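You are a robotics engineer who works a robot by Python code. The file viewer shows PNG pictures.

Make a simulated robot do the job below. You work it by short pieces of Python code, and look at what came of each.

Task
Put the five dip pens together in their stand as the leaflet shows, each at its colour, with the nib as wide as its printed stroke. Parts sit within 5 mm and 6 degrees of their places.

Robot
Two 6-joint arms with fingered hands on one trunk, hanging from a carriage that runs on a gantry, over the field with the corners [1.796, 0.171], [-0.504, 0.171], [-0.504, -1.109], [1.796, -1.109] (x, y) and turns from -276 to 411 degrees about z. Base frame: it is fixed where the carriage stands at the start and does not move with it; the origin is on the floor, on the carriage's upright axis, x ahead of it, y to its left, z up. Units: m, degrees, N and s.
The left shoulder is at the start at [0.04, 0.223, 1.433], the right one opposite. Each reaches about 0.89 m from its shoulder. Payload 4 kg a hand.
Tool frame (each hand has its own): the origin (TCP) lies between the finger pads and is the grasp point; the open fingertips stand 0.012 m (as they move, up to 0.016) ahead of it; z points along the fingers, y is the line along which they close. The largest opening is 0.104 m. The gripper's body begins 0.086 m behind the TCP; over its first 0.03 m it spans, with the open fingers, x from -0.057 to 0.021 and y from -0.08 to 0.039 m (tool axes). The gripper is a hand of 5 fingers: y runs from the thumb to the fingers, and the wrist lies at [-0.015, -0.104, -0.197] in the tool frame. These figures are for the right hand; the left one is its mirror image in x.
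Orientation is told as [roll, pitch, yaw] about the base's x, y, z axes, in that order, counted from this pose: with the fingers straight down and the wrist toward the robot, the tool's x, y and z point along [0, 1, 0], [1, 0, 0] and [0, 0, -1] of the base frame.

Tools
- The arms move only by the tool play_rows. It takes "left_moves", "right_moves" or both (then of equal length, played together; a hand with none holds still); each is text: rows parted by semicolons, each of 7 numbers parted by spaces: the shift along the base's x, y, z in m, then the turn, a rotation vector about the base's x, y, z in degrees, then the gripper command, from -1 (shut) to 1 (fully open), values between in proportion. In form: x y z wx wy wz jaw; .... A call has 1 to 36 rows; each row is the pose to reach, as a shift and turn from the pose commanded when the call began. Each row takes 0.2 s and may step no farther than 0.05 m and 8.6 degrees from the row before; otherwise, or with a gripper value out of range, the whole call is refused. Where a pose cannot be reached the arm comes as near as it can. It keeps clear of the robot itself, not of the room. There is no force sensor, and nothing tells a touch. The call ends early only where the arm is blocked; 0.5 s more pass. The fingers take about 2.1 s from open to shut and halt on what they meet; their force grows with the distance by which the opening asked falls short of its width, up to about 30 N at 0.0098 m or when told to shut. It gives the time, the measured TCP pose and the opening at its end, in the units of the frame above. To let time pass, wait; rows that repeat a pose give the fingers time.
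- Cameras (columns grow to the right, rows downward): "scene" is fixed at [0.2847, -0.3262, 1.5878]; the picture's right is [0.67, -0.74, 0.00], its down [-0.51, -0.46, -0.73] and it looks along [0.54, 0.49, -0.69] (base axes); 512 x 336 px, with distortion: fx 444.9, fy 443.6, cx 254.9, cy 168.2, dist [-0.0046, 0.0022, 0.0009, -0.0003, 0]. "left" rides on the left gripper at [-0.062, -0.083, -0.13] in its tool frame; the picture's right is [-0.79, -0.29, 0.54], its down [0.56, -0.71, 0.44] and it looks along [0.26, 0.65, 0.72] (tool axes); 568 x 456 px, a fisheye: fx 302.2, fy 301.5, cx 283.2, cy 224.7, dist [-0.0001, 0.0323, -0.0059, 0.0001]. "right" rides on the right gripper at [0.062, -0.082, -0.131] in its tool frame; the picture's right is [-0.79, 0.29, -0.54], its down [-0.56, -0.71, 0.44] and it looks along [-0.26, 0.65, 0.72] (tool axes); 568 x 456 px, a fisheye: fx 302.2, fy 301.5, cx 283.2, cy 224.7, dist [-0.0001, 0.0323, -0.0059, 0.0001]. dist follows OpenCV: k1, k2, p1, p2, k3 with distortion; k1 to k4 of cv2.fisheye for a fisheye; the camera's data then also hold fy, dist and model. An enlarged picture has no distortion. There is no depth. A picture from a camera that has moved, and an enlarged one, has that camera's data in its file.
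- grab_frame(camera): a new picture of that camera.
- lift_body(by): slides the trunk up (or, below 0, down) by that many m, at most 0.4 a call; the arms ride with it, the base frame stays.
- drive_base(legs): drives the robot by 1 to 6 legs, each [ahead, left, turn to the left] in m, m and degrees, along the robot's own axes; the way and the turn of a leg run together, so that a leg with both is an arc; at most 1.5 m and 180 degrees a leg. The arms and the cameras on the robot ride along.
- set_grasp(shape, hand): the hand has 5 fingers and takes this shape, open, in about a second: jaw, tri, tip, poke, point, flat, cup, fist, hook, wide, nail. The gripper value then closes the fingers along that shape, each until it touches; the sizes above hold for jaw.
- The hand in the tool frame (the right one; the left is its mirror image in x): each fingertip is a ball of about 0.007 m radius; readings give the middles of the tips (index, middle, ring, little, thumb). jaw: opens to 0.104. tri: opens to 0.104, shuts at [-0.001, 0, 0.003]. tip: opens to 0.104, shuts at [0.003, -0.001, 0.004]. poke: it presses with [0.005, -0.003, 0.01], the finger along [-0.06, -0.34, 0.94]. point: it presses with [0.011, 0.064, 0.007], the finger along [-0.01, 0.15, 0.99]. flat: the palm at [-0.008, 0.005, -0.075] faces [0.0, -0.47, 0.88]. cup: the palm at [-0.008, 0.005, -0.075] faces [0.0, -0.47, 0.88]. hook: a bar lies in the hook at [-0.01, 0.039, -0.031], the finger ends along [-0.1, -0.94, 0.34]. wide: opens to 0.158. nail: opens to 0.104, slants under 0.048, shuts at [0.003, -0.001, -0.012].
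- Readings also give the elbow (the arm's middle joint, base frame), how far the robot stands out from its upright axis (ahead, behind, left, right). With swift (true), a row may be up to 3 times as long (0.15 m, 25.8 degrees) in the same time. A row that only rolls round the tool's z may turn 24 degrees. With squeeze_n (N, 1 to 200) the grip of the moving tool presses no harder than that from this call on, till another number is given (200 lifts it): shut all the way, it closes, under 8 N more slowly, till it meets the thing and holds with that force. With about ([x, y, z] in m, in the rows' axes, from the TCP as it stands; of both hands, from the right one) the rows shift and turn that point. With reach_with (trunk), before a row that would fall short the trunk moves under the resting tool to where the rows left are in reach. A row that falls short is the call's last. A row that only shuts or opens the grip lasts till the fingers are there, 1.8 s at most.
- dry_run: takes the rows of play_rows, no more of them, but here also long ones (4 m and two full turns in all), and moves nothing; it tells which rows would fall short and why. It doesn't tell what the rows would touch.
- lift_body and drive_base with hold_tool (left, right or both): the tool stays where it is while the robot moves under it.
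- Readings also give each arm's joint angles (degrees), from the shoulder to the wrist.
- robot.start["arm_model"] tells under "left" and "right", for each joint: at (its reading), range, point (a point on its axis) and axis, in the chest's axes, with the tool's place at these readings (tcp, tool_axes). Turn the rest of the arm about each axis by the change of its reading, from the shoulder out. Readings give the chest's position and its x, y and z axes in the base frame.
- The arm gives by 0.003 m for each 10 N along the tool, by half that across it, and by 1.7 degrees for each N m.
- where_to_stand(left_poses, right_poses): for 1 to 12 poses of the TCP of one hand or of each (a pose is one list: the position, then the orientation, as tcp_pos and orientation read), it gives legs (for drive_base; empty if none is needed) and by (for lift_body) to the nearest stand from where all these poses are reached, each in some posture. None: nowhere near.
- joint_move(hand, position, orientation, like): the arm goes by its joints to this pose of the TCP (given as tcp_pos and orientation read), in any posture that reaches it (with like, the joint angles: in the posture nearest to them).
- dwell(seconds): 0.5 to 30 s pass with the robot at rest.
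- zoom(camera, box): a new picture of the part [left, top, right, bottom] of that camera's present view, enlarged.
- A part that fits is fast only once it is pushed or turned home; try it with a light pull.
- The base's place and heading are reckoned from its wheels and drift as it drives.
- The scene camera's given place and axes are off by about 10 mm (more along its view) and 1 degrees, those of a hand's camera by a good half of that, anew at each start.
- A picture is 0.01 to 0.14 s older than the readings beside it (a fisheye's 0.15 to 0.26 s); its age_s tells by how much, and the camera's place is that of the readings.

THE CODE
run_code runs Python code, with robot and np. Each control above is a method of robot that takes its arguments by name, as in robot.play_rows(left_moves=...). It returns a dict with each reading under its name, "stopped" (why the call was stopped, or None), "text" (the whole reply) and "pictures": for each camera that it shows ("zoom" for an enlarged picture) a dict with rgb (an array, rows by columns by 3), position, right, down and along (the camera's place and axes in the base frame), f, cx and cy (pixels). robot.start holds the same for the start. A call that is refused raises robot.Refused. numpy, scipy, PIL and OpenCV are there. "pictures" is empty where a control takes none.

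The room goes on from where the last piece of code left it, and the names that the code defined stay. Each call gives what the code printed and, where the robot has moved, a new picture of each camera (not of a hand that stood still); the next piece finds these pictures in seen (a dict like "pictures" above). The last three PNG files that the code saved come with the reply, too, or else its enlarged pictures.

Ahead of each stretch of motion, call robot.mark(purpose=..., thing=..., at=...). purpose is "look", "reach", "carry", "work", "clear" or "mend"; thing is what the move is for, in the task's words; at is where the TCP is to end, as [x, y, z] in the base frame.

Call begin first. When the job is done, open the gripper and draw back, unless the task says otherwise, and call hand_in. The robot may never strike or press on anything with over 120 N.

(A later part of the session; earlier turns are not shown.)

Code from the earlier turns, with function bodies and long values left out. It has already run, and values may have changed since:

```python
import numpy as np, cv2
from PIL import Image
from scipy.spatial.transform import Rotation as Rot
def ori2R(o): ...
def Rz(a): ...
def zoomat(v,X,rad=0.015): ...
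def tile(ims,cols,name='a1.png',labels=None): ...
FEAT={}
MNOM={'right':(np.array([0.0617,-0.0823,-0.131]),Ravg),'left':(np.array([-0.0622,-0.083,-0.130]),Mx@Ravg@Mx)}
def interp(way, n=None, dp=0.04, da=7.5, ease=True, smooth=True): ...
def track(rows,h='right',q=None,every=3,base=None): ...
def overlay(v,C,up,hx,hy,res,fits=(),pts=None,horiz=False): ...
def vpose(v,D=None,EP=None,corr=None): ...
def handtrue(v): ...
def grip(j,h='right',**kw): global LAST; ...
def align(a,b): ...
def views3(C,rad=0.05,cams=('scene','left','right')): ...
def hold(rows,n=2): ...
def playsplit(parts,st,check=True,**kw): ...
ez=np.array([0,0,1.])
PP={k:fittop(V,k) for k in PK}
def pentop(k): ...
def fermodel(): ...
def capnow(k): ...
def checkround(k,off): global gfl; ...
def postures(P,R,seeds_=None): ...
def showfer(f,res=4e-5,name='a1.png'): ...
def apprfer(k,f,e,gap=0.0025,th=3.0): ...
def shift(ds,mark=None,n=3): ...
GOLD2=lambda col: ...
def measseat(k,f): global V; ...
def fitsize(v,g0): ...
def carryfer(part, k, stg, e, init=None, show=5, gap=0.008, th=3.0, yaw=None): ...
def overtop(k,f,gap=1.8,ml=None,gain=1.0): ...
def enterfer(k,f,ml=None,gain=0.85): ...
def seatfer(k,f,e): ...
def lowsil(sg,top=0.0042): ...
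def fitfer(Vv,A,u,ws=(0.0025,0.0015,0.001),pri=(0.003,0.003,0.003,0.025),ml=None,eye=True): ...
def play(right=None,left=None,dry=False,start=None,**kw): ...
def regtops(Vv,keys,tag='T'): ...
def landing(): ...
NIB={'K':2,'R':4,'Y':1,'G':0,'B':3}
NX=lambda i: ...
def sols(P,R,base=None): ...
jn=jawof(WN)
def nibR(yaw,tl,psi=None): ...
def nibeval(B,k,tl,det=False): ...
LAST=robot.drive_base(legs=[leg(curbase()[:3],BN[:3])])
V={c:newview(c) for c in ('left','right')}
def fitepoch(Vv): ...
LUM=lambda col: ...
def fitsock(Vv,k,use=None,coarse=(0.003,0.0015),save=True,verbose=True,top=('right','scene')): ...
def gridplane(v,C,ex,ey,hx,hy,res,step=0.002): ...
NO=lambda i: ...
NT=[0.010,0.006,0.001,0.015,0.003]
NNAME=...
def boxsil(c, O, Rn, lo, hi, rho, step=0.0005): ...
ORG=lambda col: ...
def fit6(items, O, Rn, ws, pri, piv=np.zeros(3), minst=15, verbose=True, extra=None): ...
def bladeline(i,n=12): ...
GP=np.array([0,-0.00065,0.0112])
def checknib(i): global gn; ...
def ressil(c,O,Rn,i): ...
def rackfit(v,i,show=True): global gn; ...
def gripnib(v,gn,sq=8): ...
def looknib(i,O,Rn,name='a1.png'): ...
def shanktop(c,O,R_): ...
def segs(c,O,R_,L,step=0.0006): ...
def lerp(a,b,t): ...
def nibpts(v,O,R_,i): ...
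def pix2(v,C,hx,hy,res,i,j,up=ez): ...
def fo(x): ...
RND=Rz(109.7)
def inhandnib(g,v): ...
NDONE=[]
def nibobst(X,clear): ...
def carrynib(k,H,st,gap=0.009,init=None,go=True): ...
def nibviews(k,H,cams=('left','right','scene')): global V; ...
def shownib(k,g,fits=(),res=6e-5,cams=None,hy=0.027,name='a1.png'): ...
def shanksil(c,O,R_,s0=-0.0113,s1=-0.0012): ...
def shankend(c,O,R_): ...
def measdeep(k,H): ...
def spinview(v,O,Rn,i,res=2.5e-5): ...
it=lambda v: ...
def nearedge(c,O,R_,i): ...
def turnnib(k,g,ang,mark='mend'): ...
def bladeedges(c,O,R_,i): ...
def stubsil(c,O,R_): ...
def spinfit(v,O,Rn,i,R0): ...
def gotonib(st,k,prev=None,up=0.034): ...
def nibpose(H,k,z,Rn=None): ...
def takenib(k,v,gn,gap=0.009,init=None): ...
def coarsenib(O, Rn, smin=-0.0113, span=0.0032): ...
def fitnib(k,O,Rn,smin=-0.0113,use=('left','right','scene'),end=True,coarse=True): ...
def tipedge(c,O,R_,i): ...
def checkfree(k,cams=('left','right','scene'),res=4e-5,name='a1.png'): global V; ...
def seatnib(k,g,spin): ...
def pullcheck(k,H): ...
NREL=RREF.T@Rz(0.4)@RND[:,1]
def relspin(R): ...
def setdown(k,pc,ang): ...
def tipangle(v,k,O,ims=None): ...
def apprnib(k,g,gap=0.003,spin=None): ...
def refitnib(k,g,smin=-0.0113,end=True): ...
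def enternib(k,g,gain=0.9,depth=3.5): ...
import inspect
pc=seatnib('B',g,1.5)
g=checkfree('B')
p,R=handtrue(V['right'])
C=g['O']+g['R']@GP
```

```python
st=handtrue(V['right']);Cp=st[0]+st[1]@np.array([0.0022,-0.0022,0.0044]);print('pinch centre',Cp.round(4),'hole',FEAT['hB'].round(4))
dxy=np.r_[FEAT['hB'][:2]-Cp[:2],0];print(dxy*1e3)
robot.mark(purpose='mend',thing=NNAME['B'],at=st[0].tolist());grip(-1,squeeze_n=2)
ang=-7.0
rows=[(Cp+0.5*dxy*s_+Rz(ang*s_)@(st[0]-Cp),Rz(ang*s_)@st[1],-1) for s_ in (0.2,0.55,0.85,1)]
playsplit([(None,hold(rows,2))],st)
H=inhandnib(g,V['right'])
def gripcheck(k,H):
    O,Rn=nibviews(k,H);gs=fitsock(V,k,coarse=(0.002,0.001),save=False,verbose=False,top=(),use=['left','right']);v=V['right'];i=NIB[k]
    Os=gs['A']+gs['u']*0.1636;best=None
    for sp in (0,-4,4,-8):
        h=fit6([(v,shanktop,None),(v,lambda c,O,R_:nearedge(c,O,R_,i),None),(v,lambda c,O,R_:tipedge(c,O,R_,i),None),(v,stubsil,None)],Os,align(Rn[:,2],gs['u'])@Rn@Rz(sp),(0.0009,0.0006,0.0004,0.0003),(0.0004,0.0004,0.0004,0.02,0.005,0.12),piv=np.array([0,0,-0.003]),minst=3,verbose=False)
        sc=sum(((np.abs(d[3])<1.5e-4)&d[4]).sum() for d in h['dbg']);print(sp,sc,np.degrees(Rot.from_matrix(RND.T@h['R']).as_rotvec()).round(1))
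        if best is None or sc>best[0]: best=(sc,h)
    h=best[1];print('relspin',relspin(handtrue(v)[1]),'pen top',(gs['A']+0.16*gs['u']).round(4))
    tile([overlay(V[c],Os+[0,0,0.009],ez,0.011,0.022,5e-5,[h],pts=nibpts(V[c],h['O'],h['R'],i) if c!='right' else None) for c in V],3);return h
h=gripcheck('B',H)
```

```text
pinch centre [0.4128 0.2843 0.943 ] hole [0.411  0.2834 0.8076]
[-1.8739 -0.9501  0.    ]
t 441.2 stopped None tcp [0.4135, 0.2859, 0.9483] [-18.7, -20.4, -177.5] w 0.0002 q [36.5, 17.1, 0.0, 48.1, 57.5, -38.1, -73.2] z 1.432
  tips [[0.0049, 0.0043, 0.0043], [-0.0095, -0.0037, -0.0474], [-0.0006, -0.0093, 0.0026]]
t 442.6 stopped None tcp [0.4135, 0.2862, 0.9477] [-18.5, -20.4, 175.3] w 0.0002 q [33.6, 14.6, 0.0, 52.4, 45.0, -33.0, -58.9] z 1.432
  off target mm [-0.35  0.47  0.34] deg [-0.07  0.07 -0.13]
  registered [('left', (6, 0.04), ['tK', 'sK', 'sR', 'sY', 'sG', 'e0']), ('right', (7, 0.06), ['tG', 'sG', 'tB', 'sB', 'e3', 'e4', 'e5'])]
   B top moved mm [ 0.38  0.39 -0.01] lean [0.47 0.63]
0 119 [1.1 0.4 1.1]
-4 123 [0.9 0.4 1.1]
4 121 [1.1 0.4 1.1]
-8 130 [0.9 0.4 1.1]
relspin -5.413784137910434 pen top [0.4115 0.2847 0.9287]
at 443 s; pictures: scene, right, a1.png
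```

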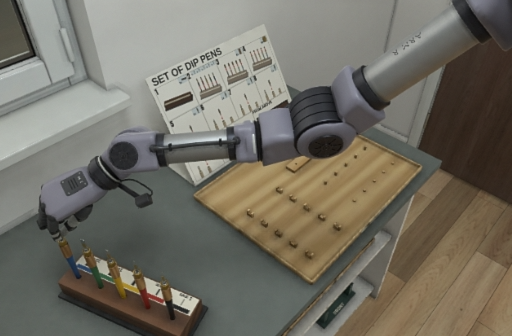

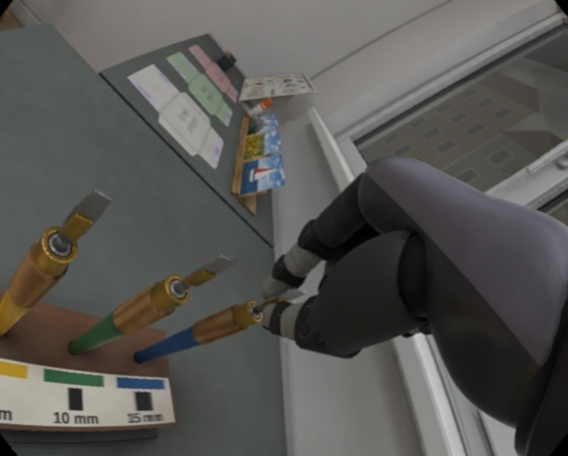

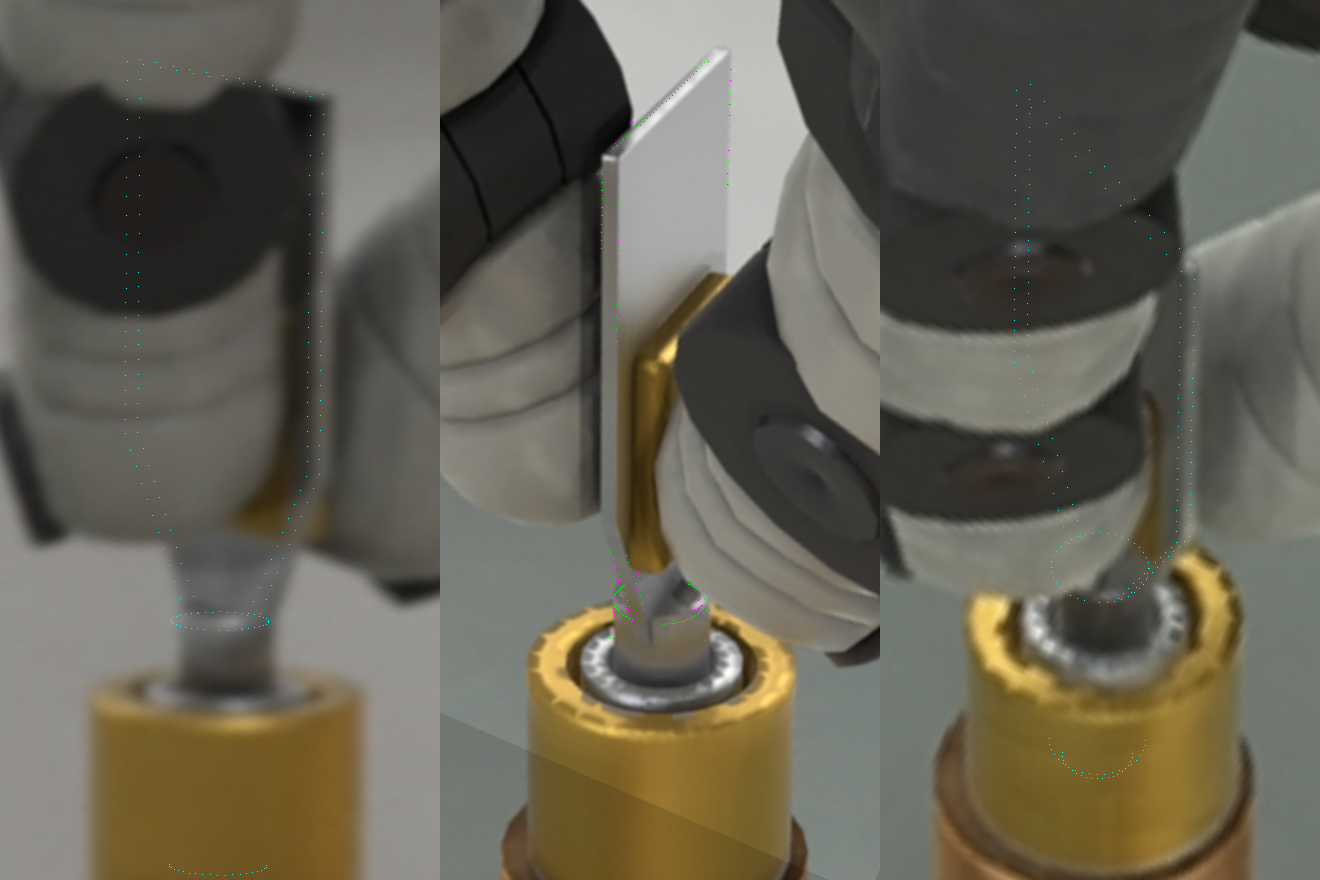

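```python
for k in 'KRYGB': print(k,np.degrees(PP[k]['u'][:2]).round(2),((PP[k]['A']+PP[k]['u']*0.039-FEAT['h'+k])*1e3).round(2),pentop(k).round(4))
```

```text
K [-0.11  0.12] [-0.55 -0.85  0.09] [0.4856 0.0718 0.9287]
R [0.26 0.11] [-0.85 -0.98  0.08] [0.4672 0.1244 0.9287]
Y [-0.3  -0.43] [-0.18  0.77  0.11] [0.4478 0.1778 0.9287]
G [0.28 0.01] [ 0.26 -0.37  0.09] [0.4307 0.2303 0.9287]
B [0.11 0.48] [-0.09 -0.13  0.06] [0.4111 0.2843 0.9287]
at 443 s; pictures: none, as the robot has not moved
```

```python
st=handtrue(V['right']);Cp=h['O']
rows=[(Cp+np.array([-0.0006,-0.0012,0])*s_+Rz(0.5*s_)@(st[0]-Cp),Rz(0.5*s_)@st[1],-1) for s_ in (0.5,1)]
playsplit([(None,hold(rows,1))],st)
robot.mark(purpose='clear',thing=NNAME['B'],at=(pentop('B')+[0,0,0.05]).tolist());grip(jn)
g=checkfree('B')
for c in ('scene','right'):
    try: print(c,tipangle(V[c],'B',g['O']))
    except Exception as e: print(c,e)
```

```text
t 443.3 stopped None tcp [0.4126, 0.2837, 0.9482] [-18.5, -20.4, 175.8] w 0.0002 q [33.7, 14.6, 0.0, 52.3, 45.7, -33.3, -59.8] z 1.432
  off target mm [-1.53  0.31  0.06] deg [0.12 0.   0.04]
t 445.0 stopped None tcp [0.4126, 0.2836, 0.9481] [-18.6, -20.3, 175.8] w 0.0134 q [33.7, 14.6, 0.0, 52.3, 45.7, -33.3, -59.8] z 1.432
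  tips [[0.0068, 0.0142, 0.0046], [-0.0105, -0.0038, -0.0466], [0.0002, -0.0159, 0.0032]]
  registered [('left', (6, 0.03), ['tK', 'sK', 'sR', 'sY', 'sG', 'e0']), ('right', (7, 0.07), ['tG', 'sG', 'tB', 'sB', 'e3', 'e4', 'e5'])]
   B top moved mm [-1.2  -0.69  0.  ] lean [-0.13  0.22]
fit6 shift [ 0.31 -0.02 -0.54] turn [-0.4 -0.1  0.1] sd [0.2  0.21 0.14] [0.2 0.3 0.3] ['r 134/138', 'r 24/24']
turn [-0.1  0.1  1.4]
free nib: top of shank over pen top [0.13 0.07 3.41]
scene (np.float64(1.6325630857680795), np.float64(0.029970152552968542))
right (np.float64(0.8443204207715163), np.float64(0.03415576708419858))
at 445 s; pictures: scene, right, a1.png
```

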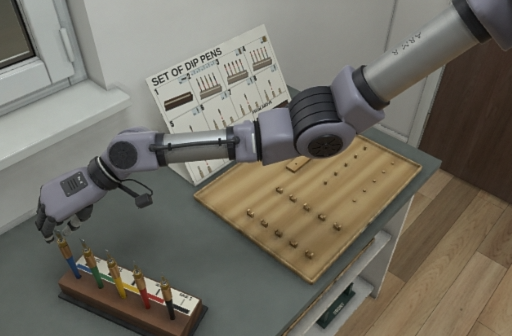

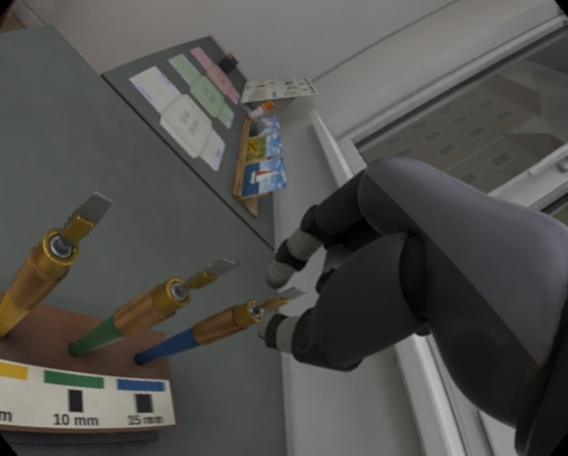

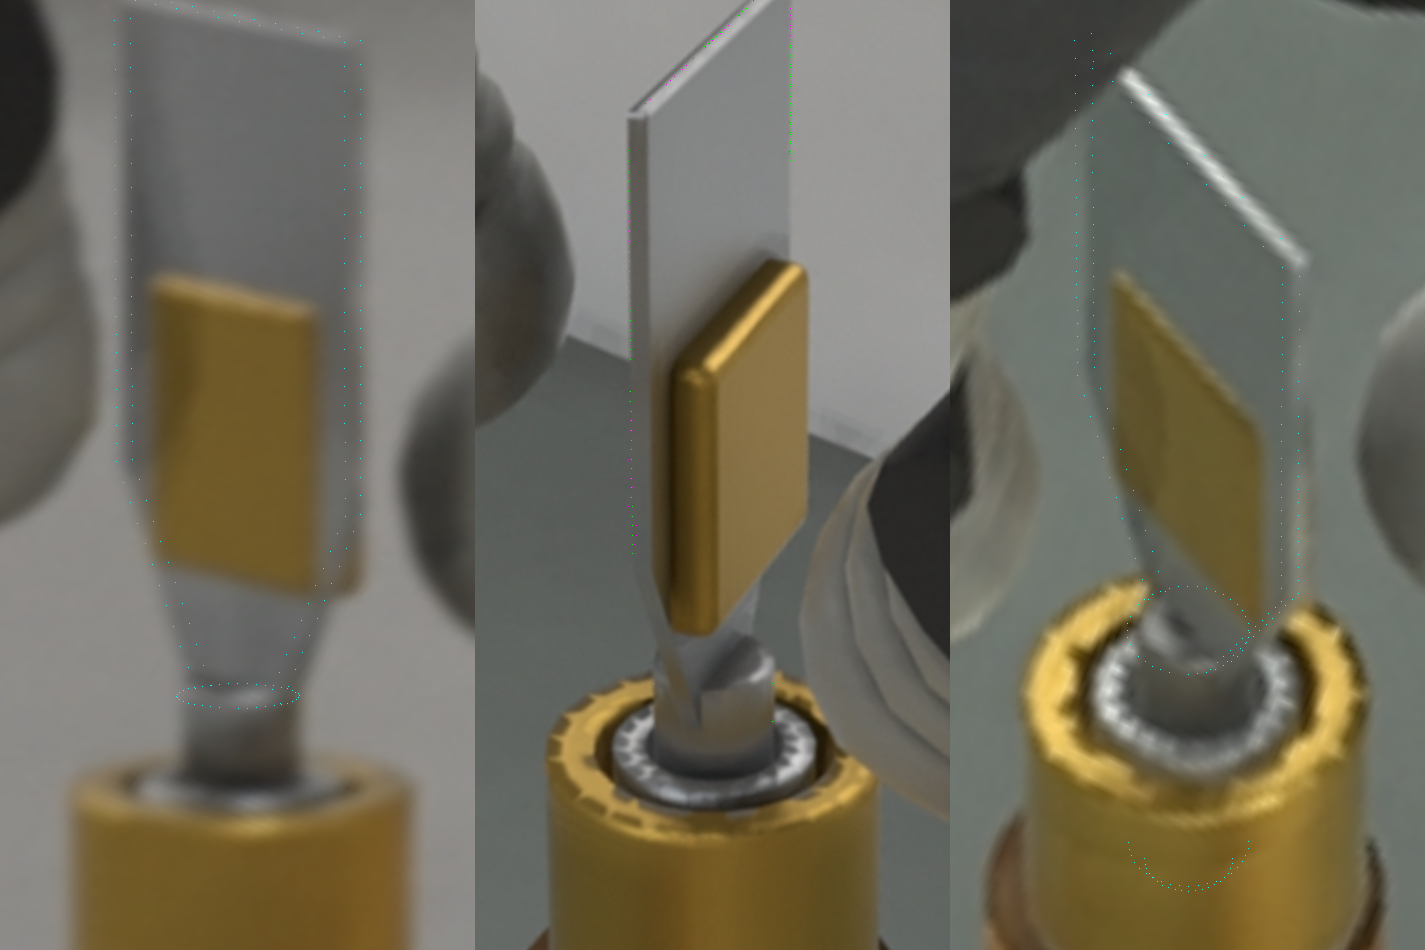

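```python
NDONE.append('B')
st=handtrue(V['right']);print(vpose(V['right'])[0].round(3),vpose(V['right'])[1].round(2))
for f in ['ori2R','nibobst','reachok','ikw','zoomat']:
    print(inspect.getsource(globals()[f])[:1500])
tc,Rc=MNOM['right'];print(tc,Rc)
for P,ori in [((0.60,0.17,1.04),(-18.5,-20.4,160)),((0.56,0.17,1.06),(-18.5,-10,150)),((0.60,0.20,1.03),(-18.5,-20.4,145)),((0.58,0.22,1.03),(-10,-15,135))]:
    R=ori2R(ori);c=np.array(P)+R@tc;Rw=R@Rc
    out=[]
    for k in 'KRYGB':
        d=Rw.T@(pentop(k)+[0,0,0.015]-c);th=np.arctan2(np.hypot(d[0],d[1]),d[2]);ph=np.arctan2(d[1],d[0])
        out.append((k,int(283+302*th*np.cos(ph)),int(225+302*th*np.sin(ph)),round(float(np.linalg.norm(d)),2)))
    print(P,ori,c.round(3),out)
```

```text
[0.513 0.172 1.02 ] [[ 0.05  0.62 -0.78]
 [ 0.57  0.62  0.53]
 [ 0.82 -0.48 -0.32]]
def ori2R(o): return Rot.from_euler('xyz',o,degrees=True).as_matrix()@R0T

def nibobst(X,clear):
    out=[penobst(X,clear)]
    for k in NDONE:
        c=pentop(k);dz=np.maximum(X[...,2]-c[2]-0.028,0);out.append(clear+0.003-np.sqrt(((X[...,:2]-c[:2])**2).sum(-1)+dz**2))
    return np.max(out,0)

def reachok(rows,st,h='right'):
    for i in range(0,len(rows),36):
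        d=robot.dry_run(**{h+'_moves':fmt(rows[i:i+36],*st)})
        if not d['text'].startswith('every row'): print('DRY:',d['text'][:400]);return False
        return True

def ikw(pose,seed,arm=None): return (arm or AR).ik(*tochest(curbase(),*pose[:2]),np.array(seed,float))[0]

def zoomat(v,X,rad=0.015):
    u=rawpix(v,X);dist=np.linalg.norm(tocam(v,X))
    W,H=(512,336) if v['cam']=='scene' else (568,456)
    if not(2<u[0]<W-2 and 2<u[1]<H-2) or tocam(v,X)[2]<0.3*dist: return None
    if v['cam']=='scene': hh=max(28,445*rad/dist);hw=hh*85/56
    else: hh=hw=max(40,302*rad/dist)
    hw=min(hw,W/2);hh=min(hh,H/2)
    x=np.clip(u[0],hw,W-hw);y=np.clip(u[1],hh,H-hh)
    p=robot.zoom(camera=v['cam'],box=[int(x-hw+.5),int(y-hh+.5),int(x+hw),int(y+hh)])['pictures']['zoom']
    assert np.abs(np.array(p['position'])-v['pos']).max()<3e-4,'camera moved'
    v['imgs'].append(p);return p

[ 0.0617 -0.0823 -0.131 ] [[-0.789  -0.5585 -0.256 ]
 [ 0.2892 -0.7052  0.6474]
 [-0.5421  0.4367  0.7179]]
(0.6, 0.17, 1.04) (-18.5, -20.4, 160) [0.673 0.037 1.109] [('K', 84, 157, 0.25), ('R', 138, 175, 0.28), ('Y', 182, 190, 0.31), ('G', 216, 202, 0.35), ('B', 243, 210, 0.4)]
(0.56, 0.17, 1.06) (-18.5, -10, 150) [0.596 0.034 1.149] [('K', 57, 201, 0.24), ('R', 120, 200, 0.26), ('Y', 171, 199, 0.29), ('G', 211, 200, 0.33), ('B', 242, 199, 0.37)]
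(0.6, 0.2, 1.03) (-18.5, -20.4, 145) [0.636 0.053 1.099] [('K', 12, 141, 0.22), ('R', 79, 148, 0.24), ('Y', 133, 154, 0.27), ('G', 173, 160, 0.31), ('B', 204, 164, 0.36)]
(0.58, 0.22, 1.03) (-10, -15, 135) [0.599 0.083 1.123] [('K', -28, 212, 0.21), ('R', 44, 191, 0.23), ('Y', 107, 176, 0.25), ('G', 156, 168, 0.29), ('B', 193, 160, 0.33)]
at 445 s; pictures: none, as the robot has not moved
```

```python
st=handtrue(V['right']);P=np.array([0.565,0.19,1.06]);Rf=ori2R((-18.5,-20.4,168))
up=[(st[0]+[0,0,z],st[1],j) for z,j in [(0.005,jn),(0.017,-0.66),(0.035,-0.55),(0.056,-0.4)]]
mid=(st[0]+[0.025,-0.012,0.088],st[1],-0.15)
rest=interp([up[-1],mid,(P,Rf,1.0)],n=9,ease=False)
# ease out
rest=rest[:-1]+interp([rest[-2],rest[-1]],n=3,ease=False)[1:]
rows=up+rest
for r_ in rows: print(r_[0].round(3),round(r_[2],2))
track(rows,every=0)
playsplit([(('clear','the five pens in their stand',P),hold(rows,2))],st,squeeze_n=8)
```

```text
[0.411 0.284 0.953] -0.73
[0.411 0.284 0.965] -0.66
[0.411 0.284 0.983] -0.55
[0.411 0.284 1.004] -0.4
[0.424 0.278 1.02 ] -0.27
[0.438 0.27  1.034] -0.14
[0.456 0.26  1.039] 0.02
[0.474 0.248 1.043] 0.19
[0.492 0.236 1.046] 0.35
[0.51  0.225 1.05 ] 0.51
[0.529 0.213 1.053] 0.67
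[0.547 0.202 1.057] 0.84
[0.559 0.194 1.059] 0.95
[0.565 0.19  1.06 ] 1.0
track right 14 rows: min sv 0.050 margin 30 err 0.0001 max dq 7
t 448.7 stopped None tcp [0.5656, 0.1889, 1.0605] [-18.0, -20.7, 168.4] w 0.1011 q [-4.1, 27.9, 0.0, 114.6, 21.0, -47.8, -10.4] z 1.432
  off target mm [-0.94 -1.42  1.65] deg [-0.3   0.43  0.41]
at 449 s; pictures: scene, right
```

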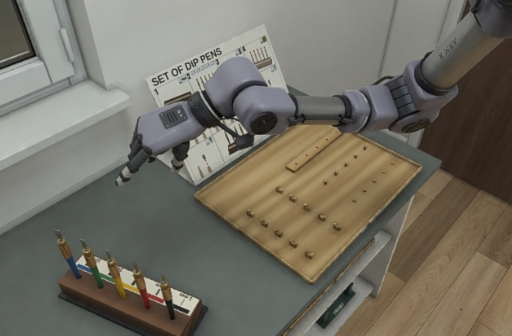

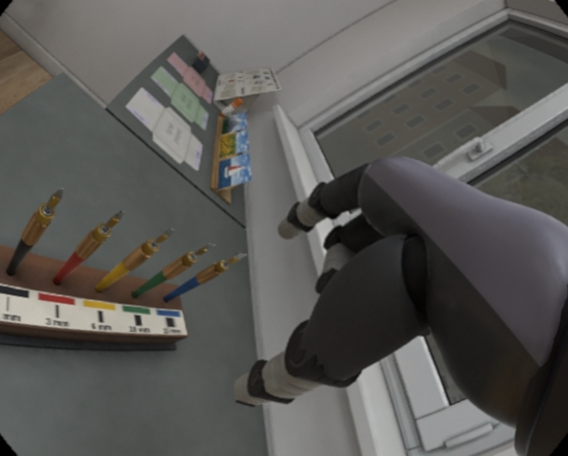

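```python
V=views3([pentop(k)+[0,0,0.012] for k in 'KRYGB'],0.025);regtops(V,[])
ims=[];lab=[];FIN={}
for k in 'KRYGB':
    fitsock(V,k,coarse=(0.002,0.001),verbose=False,top=(),use=['left','right'])
for c in ('right','left','scene'):
    for k in 'KRYGB':
        O=pentop(k)+PP[k]['u']*0.0035
        for z in (0.0,0.012,0.024): zoomat(V[c],O+[0,0,z],0.008)
        ims.append(overlay(V[c],O+[0,0,0.005],ez,0.013,0.026,1e-4));lab.append(c+' '+k)
tile(ims,5,'a1.png',lab)
for k in 'YGB':
    O=pentop(k)+PP[k]['u']*0.0035
    for c in ('scene','right','left'):
        try: print(k,c,np.round(tipangle(V[c],k,O),2))
        except Exception as e: print(k,c,e)
Cm=(pentop('K')+pentop('B'))/2
for k in 'KRYGB':
    for z in (-0.13,-0.09,-0.05): zoomat(V['right'],pentop(k)+[0.02*(z<-0.1),0,z],0.04)
Image.fromarray(overlay(V['right'],Cm+[0,0,-0.07],ez,0.19,0.125,3e-4)).save('a2.png')
```

```text
registered [('left', (6, 0.03), ['tK', 'sK', 'sR', 'sY', 'sG', 'e0']), ('right', (14, 0.1), ['sK', 'tR', 'sR', 'tY', 'sY', 'tG', 'sG', 'tB', 'sB', 'e1', 'e2', 'e3', 'e4', 'e5'])]
   K top moved mm [ 0.08  0.21 -0.  ] lean [-0.37 -0.2 ]
   R top moved mm [ 0.24 -0.    0.  ] lean [0.23 0.07]
   Y top moved mm [0.12 0.2  0.  ] lean [-0.03 -0.33]
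   G top moved mm [ 0.22  0.07 -0.  ] lean [ 0.32 -0.07]
   B top moved mm [-0.   -0.29  0.  ] lean [-0.2   0.05]
Y scene [-1.31  0.01]
Y right [-1.88  0.01]
Y left [-2.96  0.03]
G scene [3.83 0.01]
G right [3.49 0.02]
G left [-0.1   0.08]
B scene [1.79 0.02]
B right [1.53 0.02]
B left [-0.06  0.04]
at 449 s; pictures: a1.png, a2.png
```

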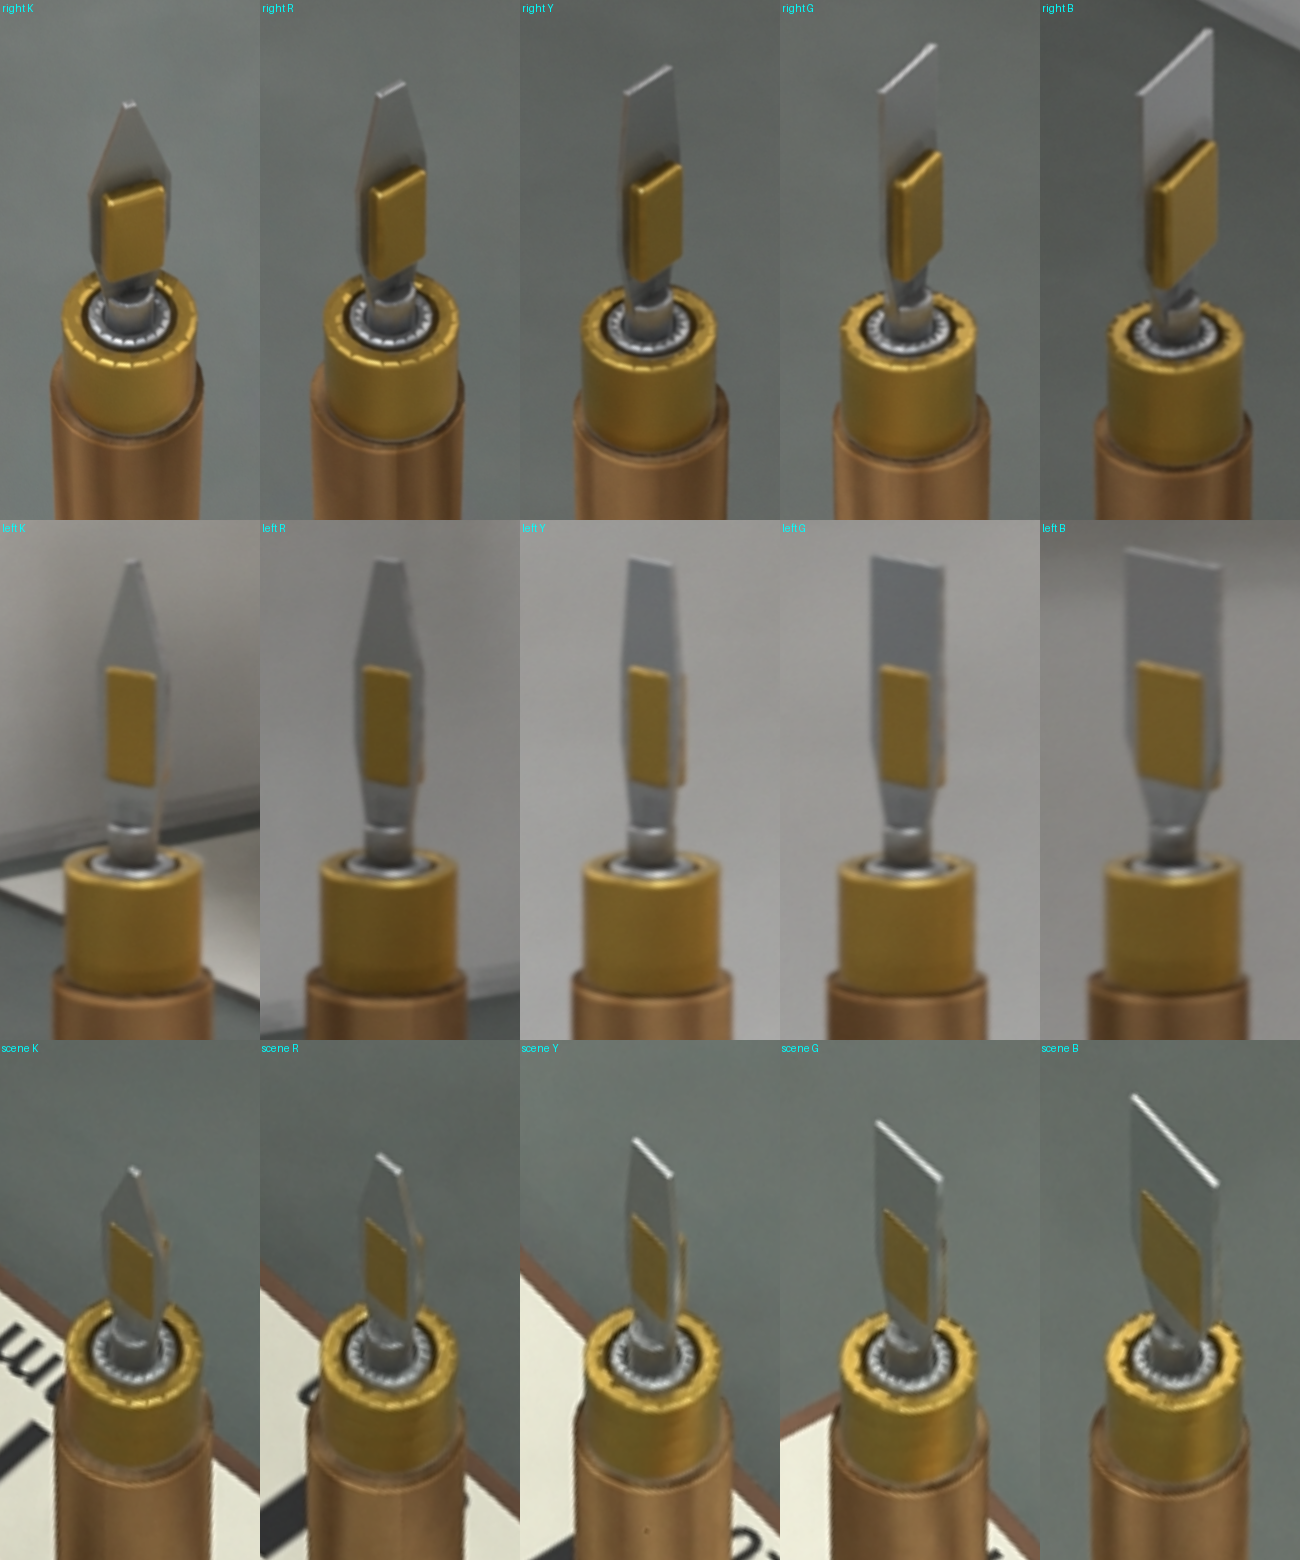

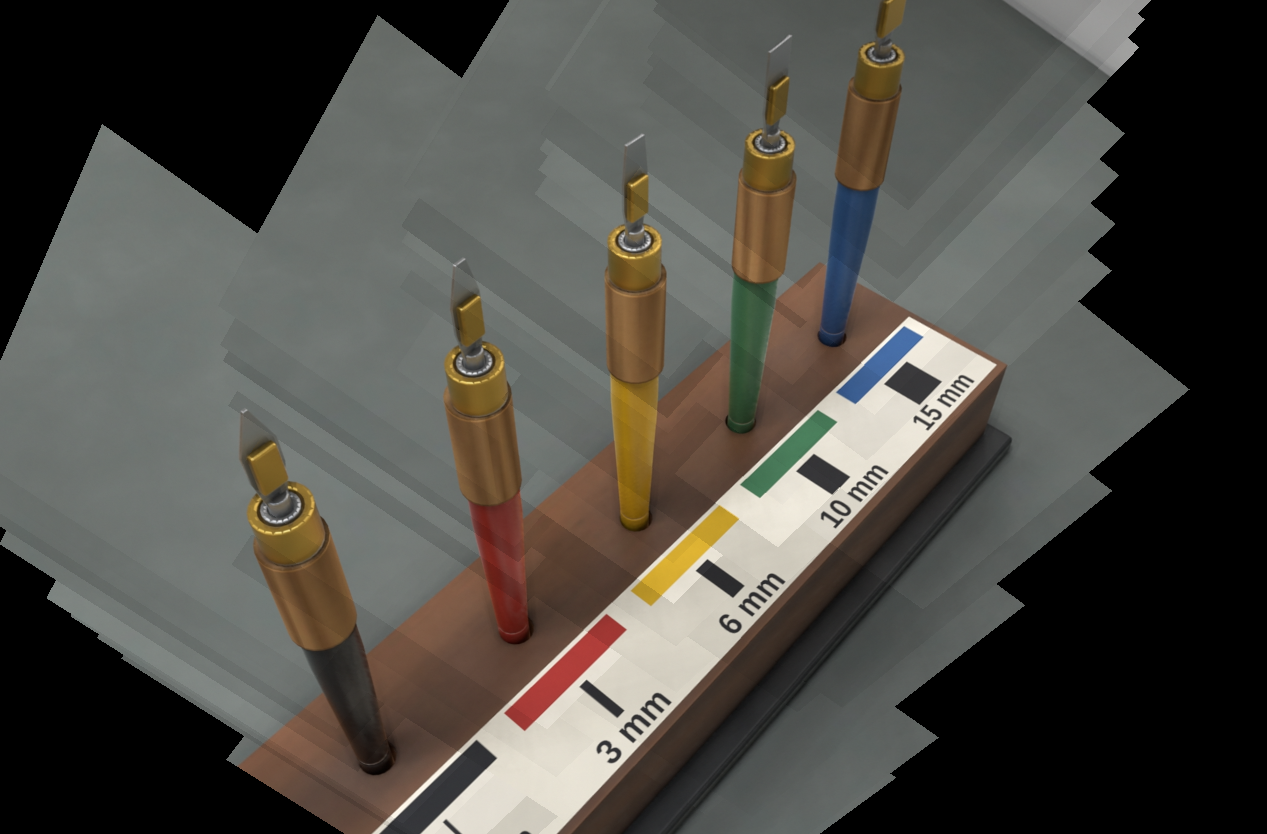

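```python
for k in 'KRYGB':
    i=NIB[k];O=pentop(k)+PP[k]['u']*0.0035;Rn=align(ez,PP[k]['u'])@RND
    its=[(V[c],lambda c_,O_,R_:bladeedges(c_,O_,R_,i),None) for c in ('right',)]+[(V['right'],stubsil,None),(V['right'],lambda c_,O_,R_:ressil(c_,O_,R_,i),ORG)]
    f=fit6(its,O,Rn,(0.0007,0.0004,0.0003),(0.0003,0.0003,0.0003,0.02,0.005,0.12),piv=np.array([0,0,-0.003]),minst=2,verbose=False)
    print(k,'tip width mm',NT[i]*1e3,'turn',np.degrees(Rot.from_matrix(RND.T@f['R']).as_rotvec()).round(1),'stub',((f['O']-pentop(k))*1e3).round(2),'top z',pentop(k)[2].round(4))
ax=pentop('B')-pentop('K');print('row heading',np.degrees(np.arctan2(ax[1],ax[0])).round(1))
z=robot.zoom(camera='scene',box=[180,110,440,290])['pictures']['zoom'];Image.fromarray(z['rgb']).save('a1.png')
z=robot.zoom(camera='scene',box=[30,210,222,336])['pictures']['zoom'];Image.fromarray(z['rgb']).save('a2.png')
Image.fromarray(robot.grab_frame(camera='left')['pictures']['left']['rgb']).save('a3.png')
```

```text
K tip width mm 1.0 turn [-0.4  0.2  2.3] stub [ 0.   -0.1   3.52] top z 0.9287
R tip width mm 3.0 turn [ 0.8  0.1 -2.5] stub [-0.18 -0.01  3.7 ] top z 0.9287
Y tip width mm 6.0 turn [ 1.  -0.4 -3.4] stub [-0.11 -0.32  3.45] top z 0.9287
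G tip width mm 10.0 turn [ 0.1 -0.   3.4] stub [-0.22 -0.14  3.72] top z 0.9287
B tip width mm 15.0 turn [-0.   0.1  1.4] stub [0.24 0.32 3.59] top z 0.9287
row heading 109.7
at 449 s; pictures: a1.png, a2.png, a3.png
```

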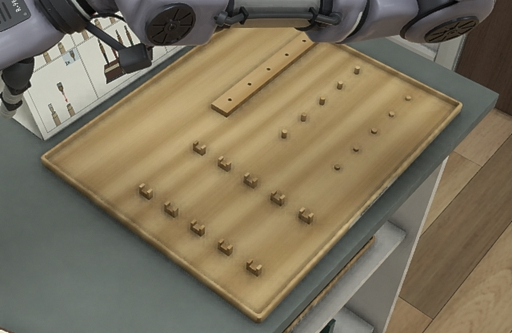

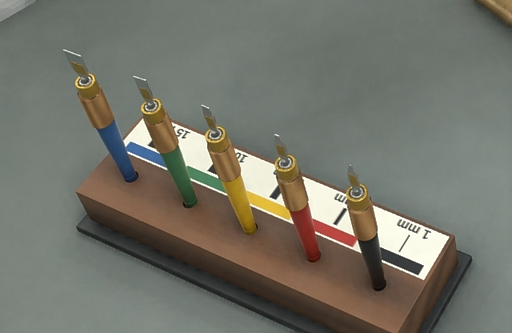

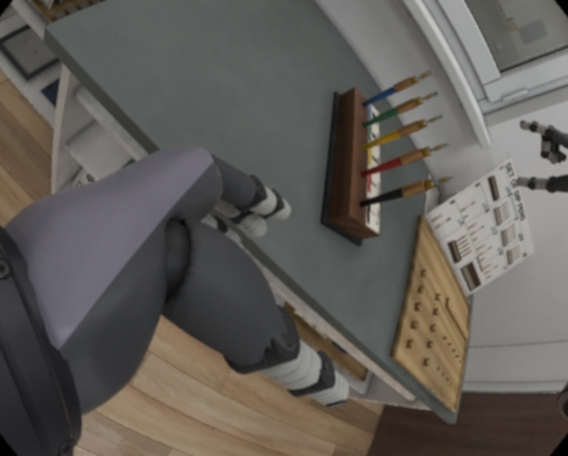

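Request:
hand_in()

```text
Handed in.
```

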